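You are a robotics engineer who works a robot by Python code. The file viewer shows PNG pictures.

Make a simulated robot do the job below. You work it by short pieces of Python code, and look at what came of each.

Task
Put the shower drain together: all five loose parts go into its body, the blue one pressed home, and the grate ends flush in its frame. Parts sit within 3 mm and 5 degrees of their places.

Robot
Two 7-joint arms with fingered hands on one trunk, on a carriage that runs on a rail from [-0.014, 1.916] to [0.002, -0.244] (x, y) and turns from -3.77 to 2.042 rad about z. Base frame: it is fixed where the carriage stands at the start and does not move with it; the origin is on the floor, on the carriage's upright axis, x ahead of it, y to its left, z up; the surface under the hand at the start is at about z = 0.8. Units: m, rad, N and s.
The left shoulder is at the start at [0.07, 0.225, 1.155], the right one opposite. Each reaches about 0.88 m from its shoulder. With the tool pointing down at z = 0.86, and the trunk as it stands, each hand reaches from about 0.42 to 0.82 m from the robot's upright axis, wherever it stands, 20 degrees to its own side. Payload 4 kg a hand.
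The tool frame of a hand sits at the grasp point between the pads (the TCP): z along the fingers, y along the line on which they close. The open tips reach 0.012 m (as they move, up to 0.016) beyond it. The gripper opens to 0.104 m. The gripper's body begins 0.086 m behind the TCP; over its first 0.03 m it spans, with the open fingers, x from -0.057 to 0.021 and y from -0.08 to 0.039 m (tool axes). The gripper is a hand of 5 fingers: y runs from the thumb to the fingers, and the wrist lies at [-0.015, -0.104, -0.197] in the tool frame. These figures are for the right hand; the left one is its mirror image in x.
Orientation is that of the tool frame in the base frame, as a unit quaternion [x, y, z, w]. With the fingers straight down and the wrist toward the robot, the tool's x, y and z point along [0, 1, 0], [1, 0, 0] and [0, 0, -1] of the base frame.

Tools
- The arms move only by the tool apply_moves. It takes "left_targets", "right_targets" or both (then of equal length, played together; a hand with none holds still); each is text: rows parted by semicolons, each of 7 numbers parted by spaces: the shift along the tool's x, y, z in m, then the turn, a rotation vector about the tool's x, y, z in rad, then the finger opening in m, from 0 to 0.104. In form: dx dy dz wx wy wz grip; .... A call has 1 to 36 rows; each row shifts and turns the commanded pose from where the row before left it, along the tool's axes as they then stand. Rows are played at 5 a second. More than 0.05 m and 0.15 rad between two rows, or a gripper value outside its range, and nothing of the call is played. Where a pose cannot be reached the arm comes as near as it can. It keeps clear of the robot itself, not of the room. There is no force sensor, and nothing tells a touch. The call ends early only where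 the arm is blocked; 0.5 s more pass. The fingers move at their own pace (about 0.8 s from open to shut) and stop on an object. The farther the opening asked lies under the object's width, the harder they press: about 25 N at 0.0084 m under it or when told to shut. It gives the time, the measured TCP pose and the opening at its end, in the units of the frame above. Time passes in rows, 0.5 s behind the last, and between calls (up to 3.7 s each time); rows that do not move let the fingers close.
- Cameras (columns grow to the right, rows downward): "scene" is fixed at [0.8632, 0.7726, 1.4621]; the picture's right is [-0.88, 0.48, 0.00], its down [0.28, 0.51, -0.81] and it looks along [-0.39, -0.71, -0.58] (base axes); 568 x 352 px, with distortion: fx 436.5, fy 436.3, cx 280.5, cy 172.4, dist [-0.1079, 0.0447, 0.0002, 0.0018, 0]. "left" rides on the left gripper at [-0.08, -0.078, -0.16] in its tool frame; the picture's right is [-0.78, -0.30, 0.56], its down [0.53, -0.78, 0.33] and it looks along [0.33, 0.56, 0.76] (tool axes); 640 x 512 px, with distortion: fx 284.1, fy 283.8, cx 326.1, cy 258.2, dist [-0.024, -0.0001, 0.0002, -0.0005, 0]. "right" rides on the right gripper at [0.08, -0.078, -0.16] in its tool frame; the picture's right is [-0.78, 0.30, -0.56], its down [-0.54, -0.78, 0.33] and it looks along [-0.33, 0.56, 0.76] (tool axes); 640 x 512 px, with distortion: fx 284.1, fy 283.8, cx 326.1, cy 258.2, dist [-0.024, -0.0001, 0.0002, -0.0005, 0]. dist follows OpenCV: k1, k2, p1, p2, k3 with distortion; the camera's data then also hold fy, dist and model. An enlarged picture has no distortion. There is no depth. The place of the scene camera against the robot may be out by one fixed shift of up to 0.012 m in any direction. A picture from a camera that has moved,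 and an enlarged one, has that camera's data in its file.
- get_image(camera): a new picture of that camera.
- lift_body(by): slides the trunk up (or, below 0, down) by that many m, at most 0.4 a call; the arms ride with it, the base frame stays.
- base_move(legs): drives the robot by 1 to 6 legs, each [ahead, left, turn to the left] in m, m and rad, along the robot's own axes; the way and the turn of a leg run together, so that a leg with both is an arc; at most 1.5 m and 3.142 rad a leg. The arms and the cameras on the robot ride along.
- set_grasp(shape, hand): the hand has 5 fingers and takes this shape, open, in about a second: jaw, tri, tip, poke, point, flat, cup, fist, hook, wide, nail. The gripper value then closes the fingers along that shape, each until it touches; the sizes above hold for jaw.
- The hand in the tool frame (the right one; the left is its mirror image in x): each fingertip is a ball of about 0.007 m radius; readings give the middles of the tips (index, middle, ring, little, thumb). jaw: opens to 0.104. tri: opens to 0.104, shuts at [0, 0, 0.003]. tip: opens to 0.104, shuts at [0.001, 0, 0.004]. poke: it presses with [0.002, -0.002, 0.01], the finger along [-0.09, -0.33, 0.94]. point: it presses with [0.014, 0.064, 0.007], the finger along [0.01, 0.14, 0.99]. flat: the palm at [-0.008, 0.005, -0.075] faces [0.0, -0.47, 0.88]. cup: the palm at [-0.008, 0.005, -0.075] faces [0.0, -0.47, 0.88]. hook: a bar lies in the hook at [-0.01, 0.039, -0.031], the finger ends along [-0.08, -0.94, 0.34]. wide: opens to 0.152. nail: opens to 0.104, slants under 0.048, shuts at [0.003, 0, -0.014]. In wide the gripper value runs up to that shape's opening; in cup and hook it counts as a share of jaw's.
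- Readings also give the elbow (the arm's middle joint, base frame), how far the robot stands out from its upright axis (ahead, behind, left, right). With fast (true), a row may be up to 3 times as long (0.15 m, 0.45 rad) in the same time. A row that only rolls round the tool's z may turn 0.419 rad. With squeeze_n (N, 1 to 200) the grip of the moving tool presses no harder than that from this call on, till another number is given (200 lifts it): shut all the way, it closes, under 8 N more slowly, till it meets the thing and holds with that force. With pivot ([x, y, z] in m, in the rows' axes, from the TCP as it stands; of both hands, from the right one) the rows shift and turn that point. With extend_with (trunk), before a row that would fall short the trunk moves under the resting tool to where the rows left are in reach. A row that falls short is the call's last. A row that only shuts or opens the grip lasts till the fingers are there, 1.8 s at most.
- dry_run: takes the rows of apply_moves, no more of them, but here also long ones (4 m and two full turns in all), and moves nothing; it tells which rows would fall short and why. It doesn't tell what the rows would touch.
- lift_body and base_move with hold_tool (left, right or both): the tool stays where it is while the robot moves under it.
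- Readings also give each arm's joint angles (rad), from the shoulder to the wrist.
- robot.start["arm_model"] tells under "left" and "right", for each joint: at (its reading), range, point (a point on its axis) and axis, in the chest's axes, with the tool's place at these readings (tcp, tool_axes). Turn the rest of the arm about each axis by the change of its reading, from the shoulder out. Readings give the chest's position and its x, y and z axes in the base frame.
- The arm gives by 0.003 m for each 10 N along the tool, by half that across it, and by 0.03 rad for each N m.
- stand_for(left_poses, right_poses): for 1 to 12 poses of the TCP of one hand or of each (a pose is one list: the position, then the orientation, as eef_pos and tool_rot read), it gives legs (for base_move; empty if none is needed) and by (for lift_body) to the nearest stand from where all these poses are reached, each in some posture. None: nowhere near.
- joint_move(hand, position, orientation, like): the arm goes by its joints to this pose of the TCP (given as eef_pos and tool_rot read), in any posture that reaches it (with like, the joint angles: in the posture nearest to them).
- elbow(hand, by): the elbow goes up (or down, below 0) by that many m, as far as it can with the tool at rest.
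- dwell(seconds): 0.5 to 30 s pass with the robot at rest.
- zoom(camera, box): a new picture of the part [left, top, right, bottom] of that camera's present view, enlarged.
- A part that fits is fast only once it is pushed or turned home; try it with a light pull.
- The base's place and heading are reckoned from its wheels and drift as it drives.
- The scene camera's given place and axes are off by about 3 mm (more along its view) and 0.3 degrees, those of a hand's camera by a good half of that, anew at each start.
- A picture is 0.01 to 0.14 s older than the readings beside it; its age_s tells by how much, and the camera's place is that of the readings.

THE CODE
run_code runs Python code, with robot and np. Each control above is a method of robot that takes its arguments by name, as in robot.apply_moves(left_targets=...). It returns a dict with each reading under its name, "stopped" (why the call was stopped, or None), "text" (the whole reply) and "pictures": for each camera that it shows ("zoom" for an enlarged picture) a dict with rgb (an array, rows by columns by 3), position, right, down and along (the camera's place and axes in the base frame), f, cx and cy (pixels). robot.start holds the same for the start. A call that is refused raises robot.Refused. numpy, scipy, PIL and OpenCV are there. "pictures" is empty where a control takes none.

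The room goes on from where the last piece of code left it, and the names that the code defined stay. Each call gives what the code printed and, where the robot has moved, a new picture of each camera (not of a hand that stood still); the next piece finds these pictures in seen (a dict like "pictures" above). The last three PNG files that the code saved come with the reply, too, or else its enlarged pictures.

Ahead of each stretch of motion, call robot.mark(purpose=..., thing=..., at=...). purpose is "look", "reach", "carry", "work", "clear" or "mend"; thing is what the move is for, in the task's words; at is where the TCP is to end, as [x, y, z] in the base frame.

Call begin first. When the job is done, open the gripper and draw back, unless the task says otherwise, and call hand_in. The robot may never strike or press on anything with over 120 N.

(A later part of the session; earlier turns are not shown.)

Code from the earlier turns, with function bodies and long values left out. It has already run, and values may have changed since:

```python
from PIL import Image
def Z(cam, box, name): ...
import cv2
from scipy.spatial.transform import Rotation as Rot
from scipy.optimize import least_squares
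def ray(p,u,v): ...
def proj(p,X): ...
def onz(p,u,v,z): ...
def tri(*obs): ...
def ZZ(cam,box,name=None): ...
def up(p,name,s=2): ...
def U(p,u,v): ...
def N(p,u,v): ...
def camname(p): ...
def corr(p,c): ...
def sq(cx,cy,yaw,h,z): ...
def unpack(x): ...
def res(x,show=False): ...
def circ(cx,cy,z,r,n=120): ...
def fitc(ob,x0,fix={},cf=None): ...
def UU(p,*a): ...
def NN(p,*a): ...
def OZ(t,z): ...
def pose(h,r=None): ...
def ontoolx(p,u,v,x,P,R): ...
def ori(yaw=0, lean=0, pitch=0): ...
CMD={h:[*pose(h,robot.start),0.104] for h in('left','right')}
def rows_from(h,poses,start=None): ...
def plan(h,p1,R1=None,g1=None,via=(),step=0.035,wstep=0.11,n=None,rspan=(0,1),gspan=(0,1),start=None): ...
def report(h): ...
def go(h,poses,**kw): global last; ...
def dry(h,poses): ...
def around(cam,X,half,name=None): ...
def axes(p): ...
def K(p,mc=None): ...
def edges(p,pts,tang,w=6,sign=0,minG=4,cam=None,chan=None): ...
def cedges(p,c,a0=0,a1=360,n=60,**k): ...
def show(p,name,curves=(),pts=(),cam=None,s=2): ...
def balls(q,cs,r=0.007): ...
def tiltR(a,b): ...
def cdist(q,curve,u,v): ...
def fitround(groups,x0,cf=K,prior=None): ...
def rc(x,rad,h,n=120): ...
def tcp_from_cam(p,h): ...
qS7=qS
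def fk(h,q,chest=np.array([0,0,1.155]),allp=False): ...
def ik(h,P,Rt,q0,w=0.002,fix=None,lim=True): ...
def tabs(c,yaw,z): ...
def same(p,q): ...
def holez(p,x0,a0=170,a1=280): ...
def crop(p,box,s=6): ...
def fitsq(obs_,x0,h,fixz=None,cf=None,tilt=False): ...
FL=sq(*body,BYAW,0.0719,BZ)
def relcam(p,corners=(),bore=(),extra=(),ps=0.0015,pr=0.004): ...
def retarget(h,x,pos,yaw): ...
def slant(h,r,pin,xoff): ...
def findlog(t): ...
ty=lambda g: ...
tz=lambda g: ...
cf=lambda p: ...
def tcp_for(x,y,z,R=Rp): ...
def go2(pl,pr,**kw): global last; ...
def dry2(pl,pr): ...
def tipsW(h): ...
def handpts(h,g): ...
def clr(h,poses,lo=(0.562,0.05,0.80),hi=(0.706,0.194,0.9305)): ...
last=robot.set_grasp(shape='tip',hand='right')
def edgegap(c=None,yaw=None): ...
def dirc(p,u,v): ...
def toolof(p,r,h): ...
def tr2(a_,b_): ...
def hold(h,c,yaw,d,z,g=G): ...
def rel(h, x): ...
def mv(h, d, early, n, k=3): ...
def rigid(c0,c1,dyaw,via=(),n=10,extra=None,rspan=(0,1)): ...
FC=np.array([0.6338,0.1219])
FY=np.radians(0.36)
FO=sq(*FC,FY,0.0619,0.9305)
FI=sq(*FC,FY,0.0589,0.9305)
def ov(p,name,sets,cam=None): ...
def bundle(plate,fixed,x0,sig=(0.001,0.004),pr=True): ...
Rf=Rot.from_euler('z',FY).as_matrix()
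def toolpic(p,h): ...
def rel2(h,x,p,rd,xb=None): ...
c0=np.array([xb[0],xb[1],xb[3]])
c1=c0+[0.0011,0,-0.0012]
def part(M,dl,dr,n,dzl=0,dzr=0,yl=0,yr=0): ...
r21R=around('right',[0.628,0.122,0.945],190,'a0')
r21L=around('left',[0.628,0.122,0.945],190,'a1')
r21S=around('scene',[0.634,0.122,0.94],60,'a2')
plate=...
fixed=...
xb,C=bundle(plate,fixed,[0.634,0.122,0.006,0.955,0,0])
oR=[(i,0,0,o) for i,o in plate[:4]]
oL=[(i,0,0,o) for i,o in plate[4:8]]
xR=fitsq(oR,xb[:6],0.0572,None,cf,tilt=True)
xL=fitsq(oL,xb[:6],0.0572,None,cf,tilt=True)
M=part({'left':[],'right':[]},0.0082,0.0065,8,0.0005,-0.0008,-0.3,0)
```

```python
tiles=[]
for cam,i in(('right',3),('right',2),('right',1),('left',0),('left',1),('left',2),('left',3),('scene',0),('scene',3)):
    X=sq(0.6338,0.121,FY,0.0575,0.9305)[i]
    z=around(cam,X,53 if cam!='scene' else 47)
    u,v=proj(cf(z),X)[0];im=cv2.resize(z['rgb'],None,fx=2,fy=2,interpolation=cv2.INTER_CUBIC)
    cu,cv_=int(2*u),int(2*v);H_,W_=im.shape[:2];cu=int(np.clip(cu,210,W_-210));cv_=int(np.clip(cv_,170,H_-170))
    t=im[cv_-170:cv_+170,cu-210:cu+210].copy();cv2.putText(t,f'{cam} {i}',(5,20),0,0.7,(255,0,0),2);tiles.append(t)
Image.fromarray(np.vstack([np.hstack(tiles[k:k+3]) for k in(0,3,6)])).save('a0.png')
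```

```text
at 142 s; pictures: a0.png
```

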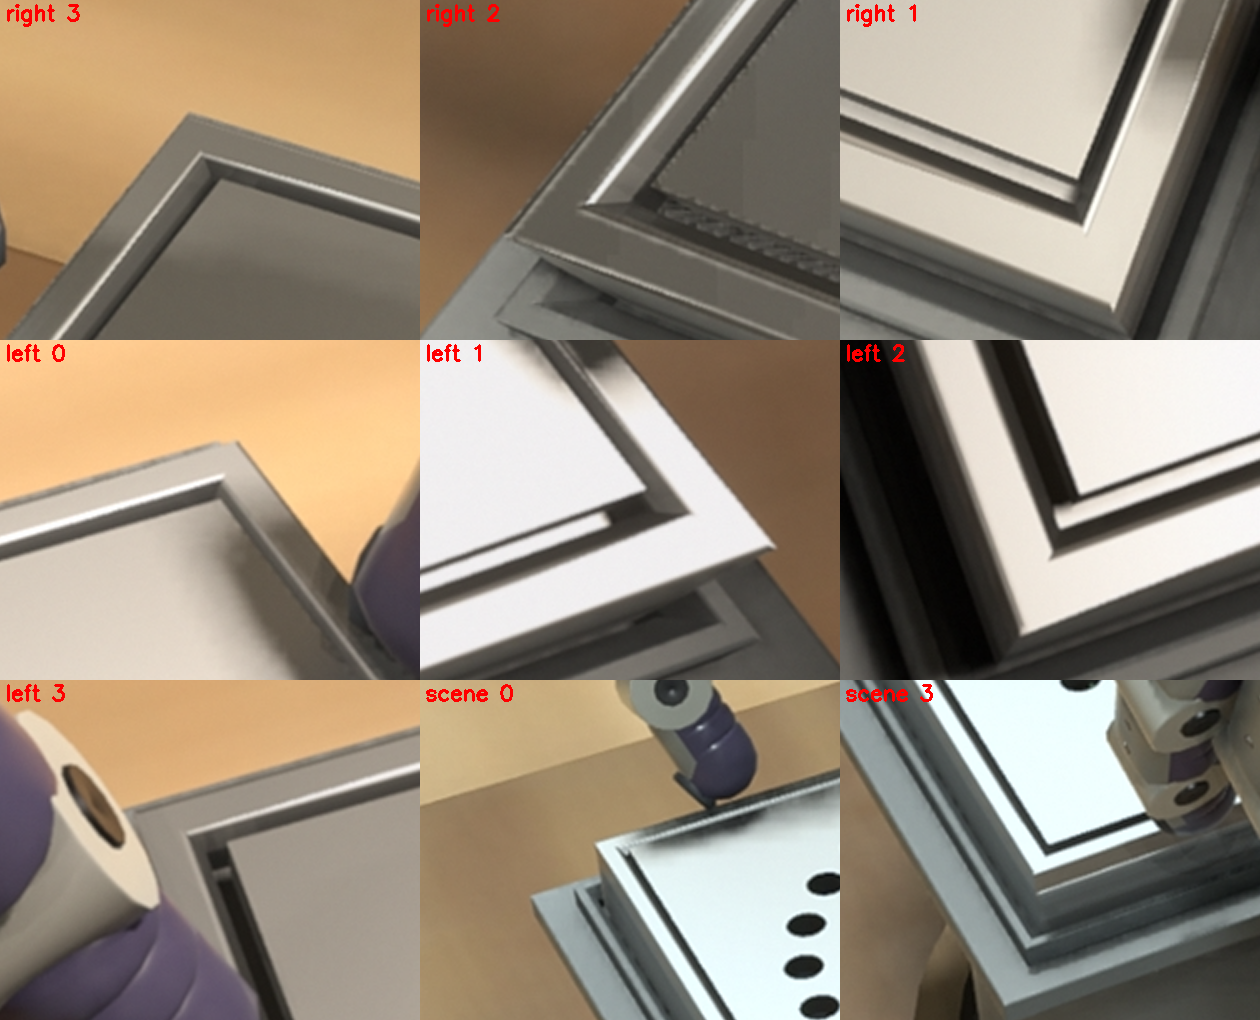

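```python
eL=np.array([0.53,0.265,1.03]);eR=np.array([0.53,-0.02,1.03])
robot.mark(purpose='clear',thing='grate',at=eL.tolist())
pl=plan('left',eL,None,0.104,via=[CMD['left'][0]+[0,0.025,0.06]],n=8,gspan=(0.15,0.8))
pr=plan('right',eR,None,0.104,via=[CMD['right'][0]+[0,-0.025,0.06]],n=8,gspan=(0.15,0.8))
go2(pl,pr)
fS=around('scene',[0.634,0.122,0.92],55,'a0')
fR=around('right',[0.634,0.122,0.925],95,'a1')
fL=around('left',[0.634,0.122,0.925],95,'a2')
```

```text
t 144.1 stopped None n 8 chest [0.0003, 0.0005, 1.1559]
left pos [0.5313 0.2648 1.0298] err mm [ 1.3 -0.2 -0.2] rot err [0.0013 0.0006 0.0007] w 0.0939 tips [[0.0007, 0.0557, 0.0028], [0.0086, -0.0042, -0.0468], [-0.0004, -0.0595, 0.0012]] elbow [0.1717, 0.5417, 1.0723]
right pos [ 0.5321 -0.0171  1.0308] err mm [2.1 2.9 0.8] rot err [-0.001   0.0021 -0.0039] w 0.0993 tips [[0.0001, 0.0579, 0.0025], [-0.009, -0.0039, -0.0473], [0.0002, -0.0599, 0.0031]] elbow [0.3335, -0.4421, 1.1462]
at 145 s; pictures: scene, right, left, a0.png, a1.png, a2.png
```

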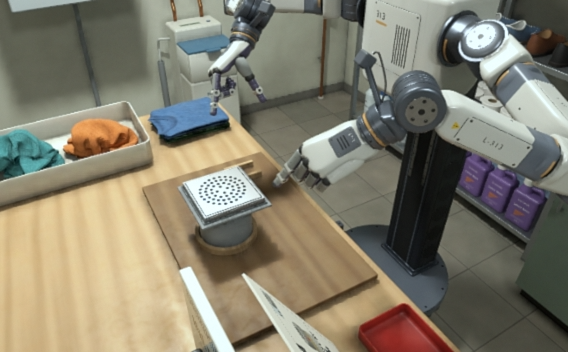

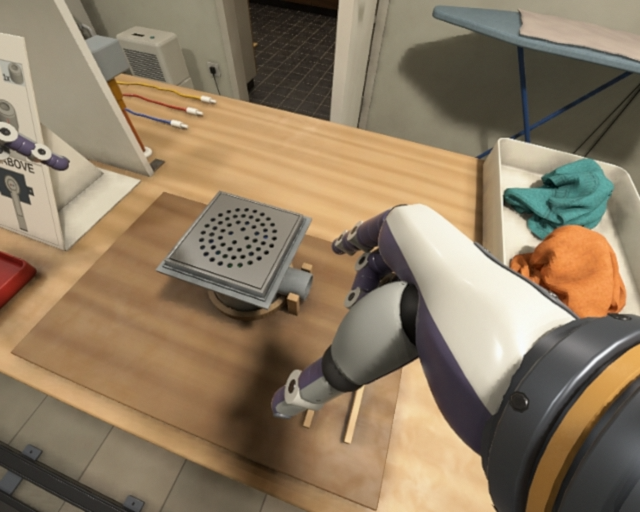

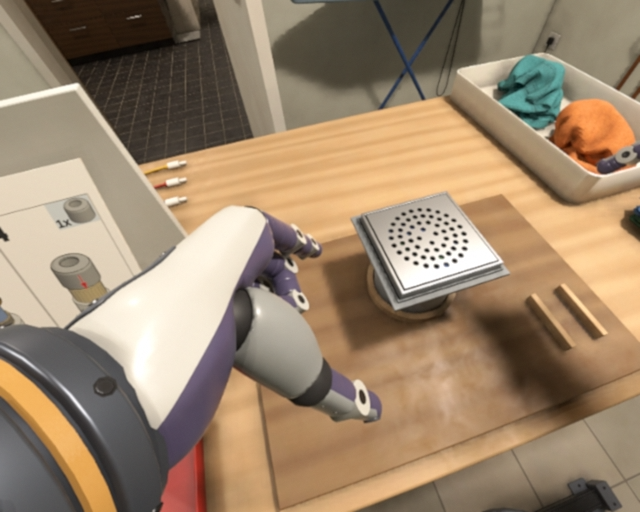

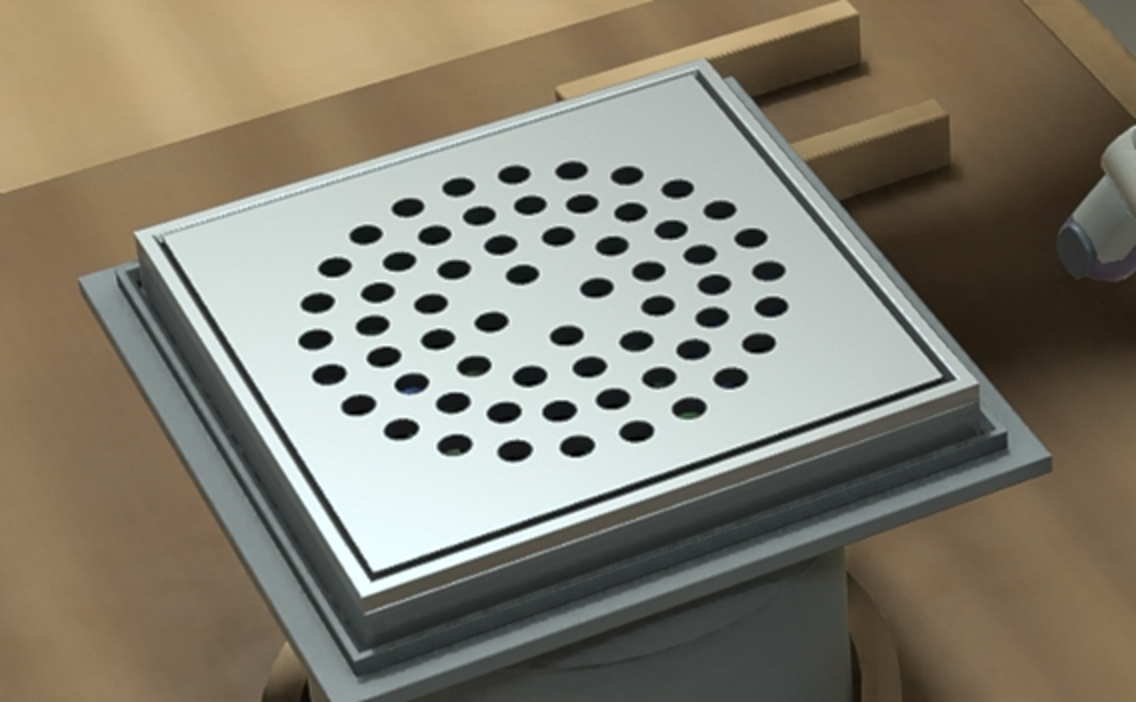

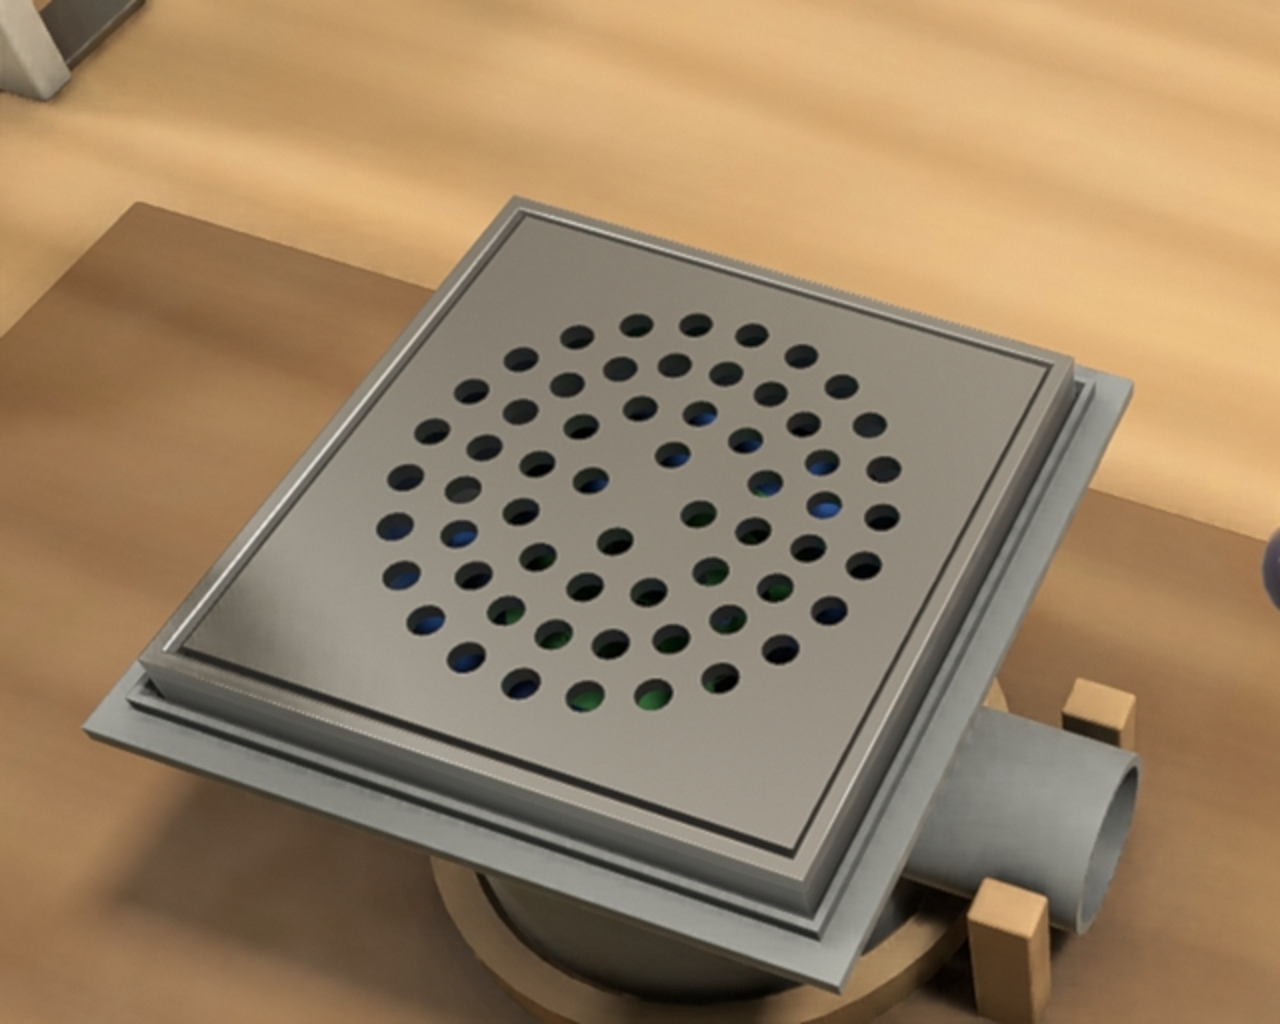

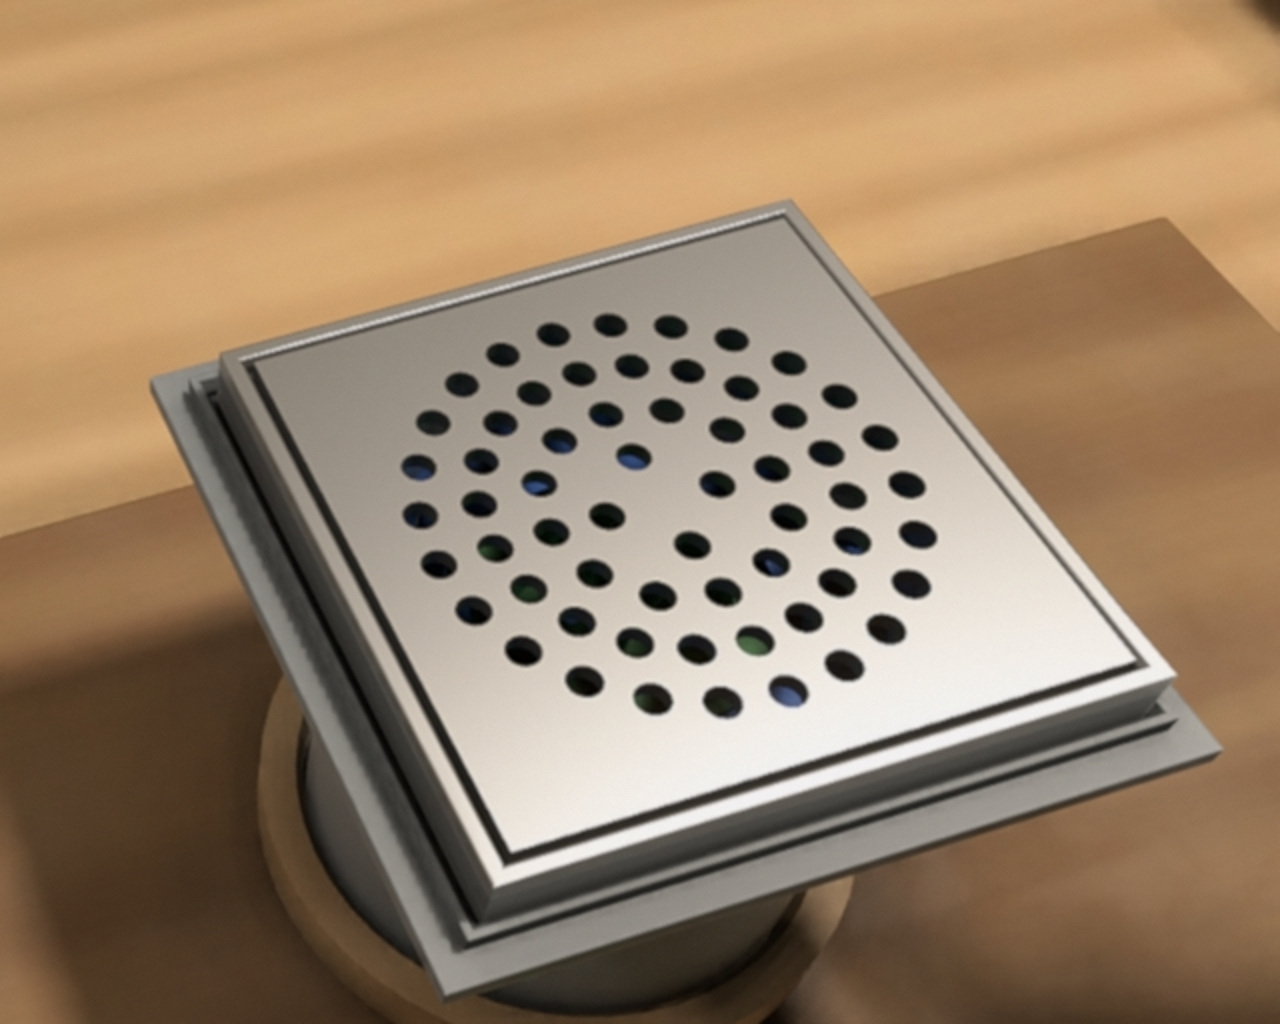

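```python
gr=[(3,U(fR,526,216)),(0,U(fR,1046,367)),(1,U(fR,793,850)),(2,U(fR,181,645)),(3,U(fL,258,364)),(0,U(fL,782,217)),(1,U(fL,1137,661)),(2,U(fL,509,853)),(0,U(fS,164,240)),(1,U(fS,695,73)),(2,U(fS,944,376)),(3,U(fS,374,572))]
fr=[(3,U(fR,515,196)),(0,U(fR,1074,358)),(1,U(fR,805,879)),(2,U(fR,139,657)),(3,U(fL,220,354)),(0,U(fL,791,199)),(1,U(fL,1176,674)),(2,U(fL,496,885)),(0,U(fS,135,233)),(1,U(fS,705,59)),(2,U(fS,977,382)),(3,U(fS,363,597))]
fl=[(0,U(fR,1134,381)),(1,U(fR,840,988)),(2,U(fR,82,726)),(3,U(fL,150,379)),(1,U(fL,1222,749)),(2,U(fL,445,992)),(0,U(fS,79,278)),(2,U(fS,1052,458))]
def camx(p,x):
    if p['cam']=='scene': return same(p,qS7)
    i=['right','left'].index(p['cam']);return corr(K(p),x[18+6*i:24+6*i])
def f(x):
    r=[]
    for k,(ob,hh) in enumerate(((gr,0.0572),(fr,0.0619),(fl,0.0719))):
        y=x[6*k:6*k+6];C=np.array([tiltR(y[4],y[5])@c for c in sq(0,0,y[2],hh,0)])+[y[0],y[1],y[3]]
        for i,(p,u,v) in ob: r+=list((proj(camx(p,x),C[i])[0]-[u,v])/0.6)
    for i in range(2): r+=list(x[18+6*i:21+6*i]/0.0015)+list(x[21+6*i:24+6*i]/0.005)
    return r
s=least_squares(f,np.r_[0.634,0.121,0,0.9305,0,0,0.634,0.121,0,0.9305,0,0,0.634,0.121,0,0.917,0,0,np.zeros(12)],x_scale=1e-3)
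for k,nm in enumerate(('grate','frame','flange')):
    y=s.x[6*k:6*k+6];print(nm,(y[[0,1,3]]*1000).round(1),'yaw',np.degrees(y[2]).round(2),'tilt',np.degrees(y[4:]).round(2))
print('rms',np.sqrt(np.mean(np.array(s.fun[:-12])**2)).round(2))
up(robot.get_image(camera='scene')['pictures']['scene'],'a0');up(robot.start['pictures']['scene'],'a1')
```

```text
grate [633.9 119.9 930.9] yaw 0.48 tilt [0.06 0.12]
frame [633.9 120.3 930.9] yaw 0.59 tilt [0.12 0.19]
flange [634.2 121.2 917. ] yaw 0.48 tilt [ 0.12 -0.08]
rms 0.92
at 147 s; pictures: a0.png, a1.png
```

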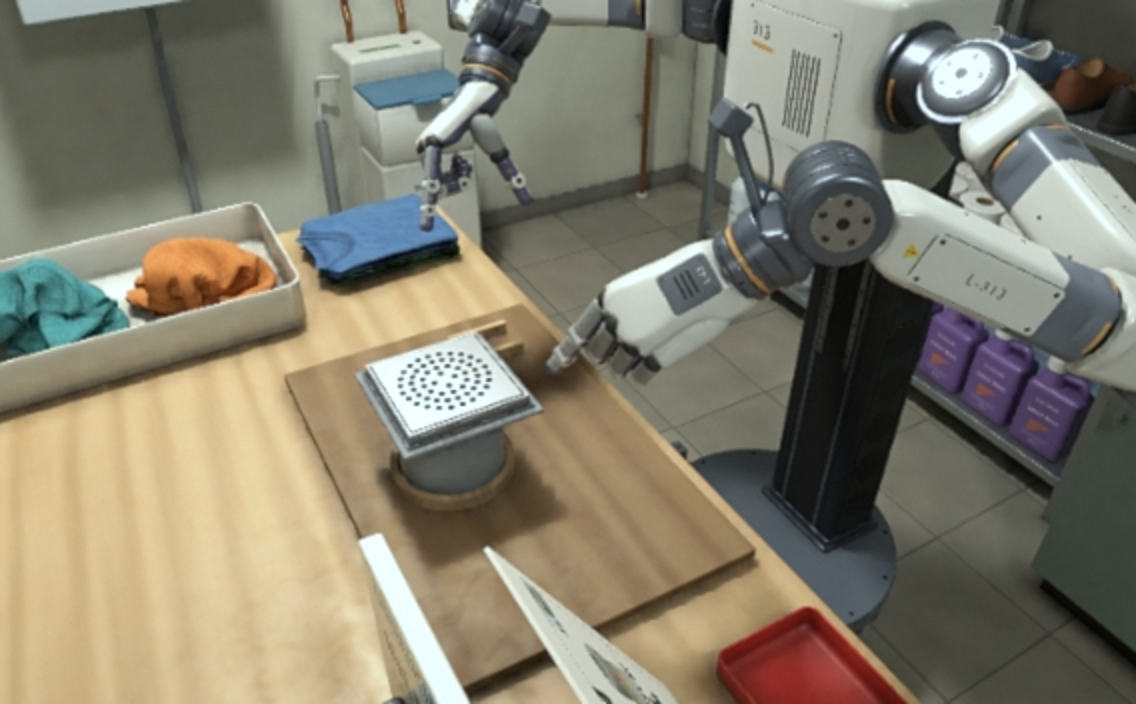

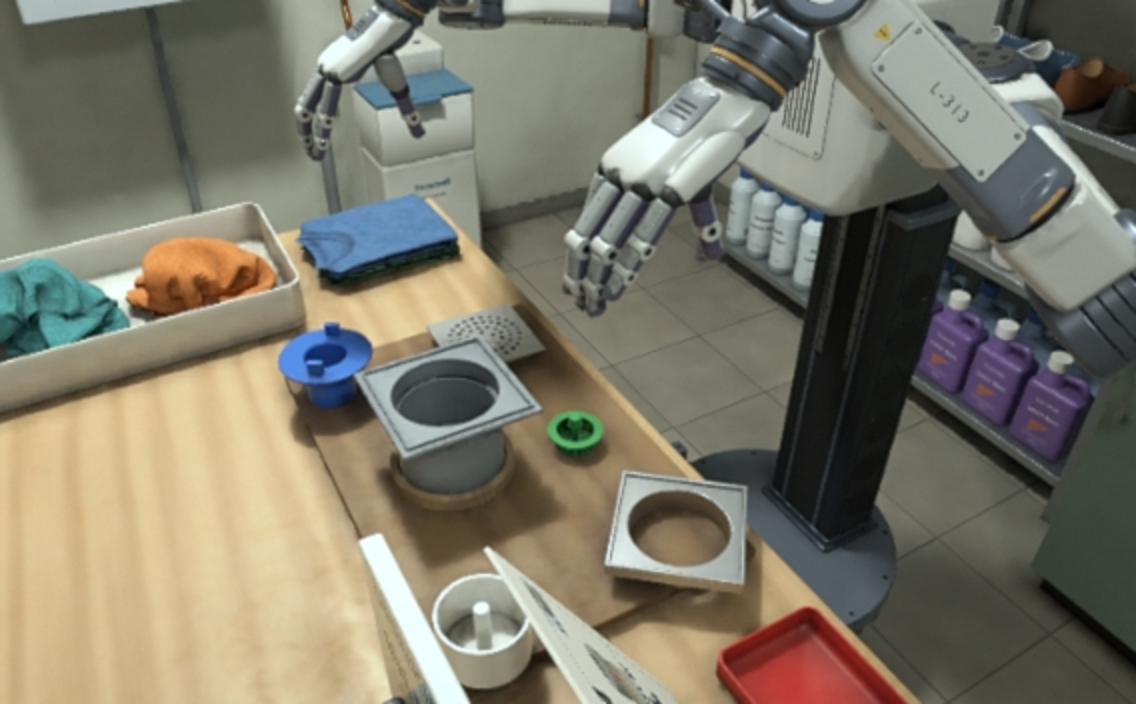

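Request:
hand_in()

```text
Handed in.
```

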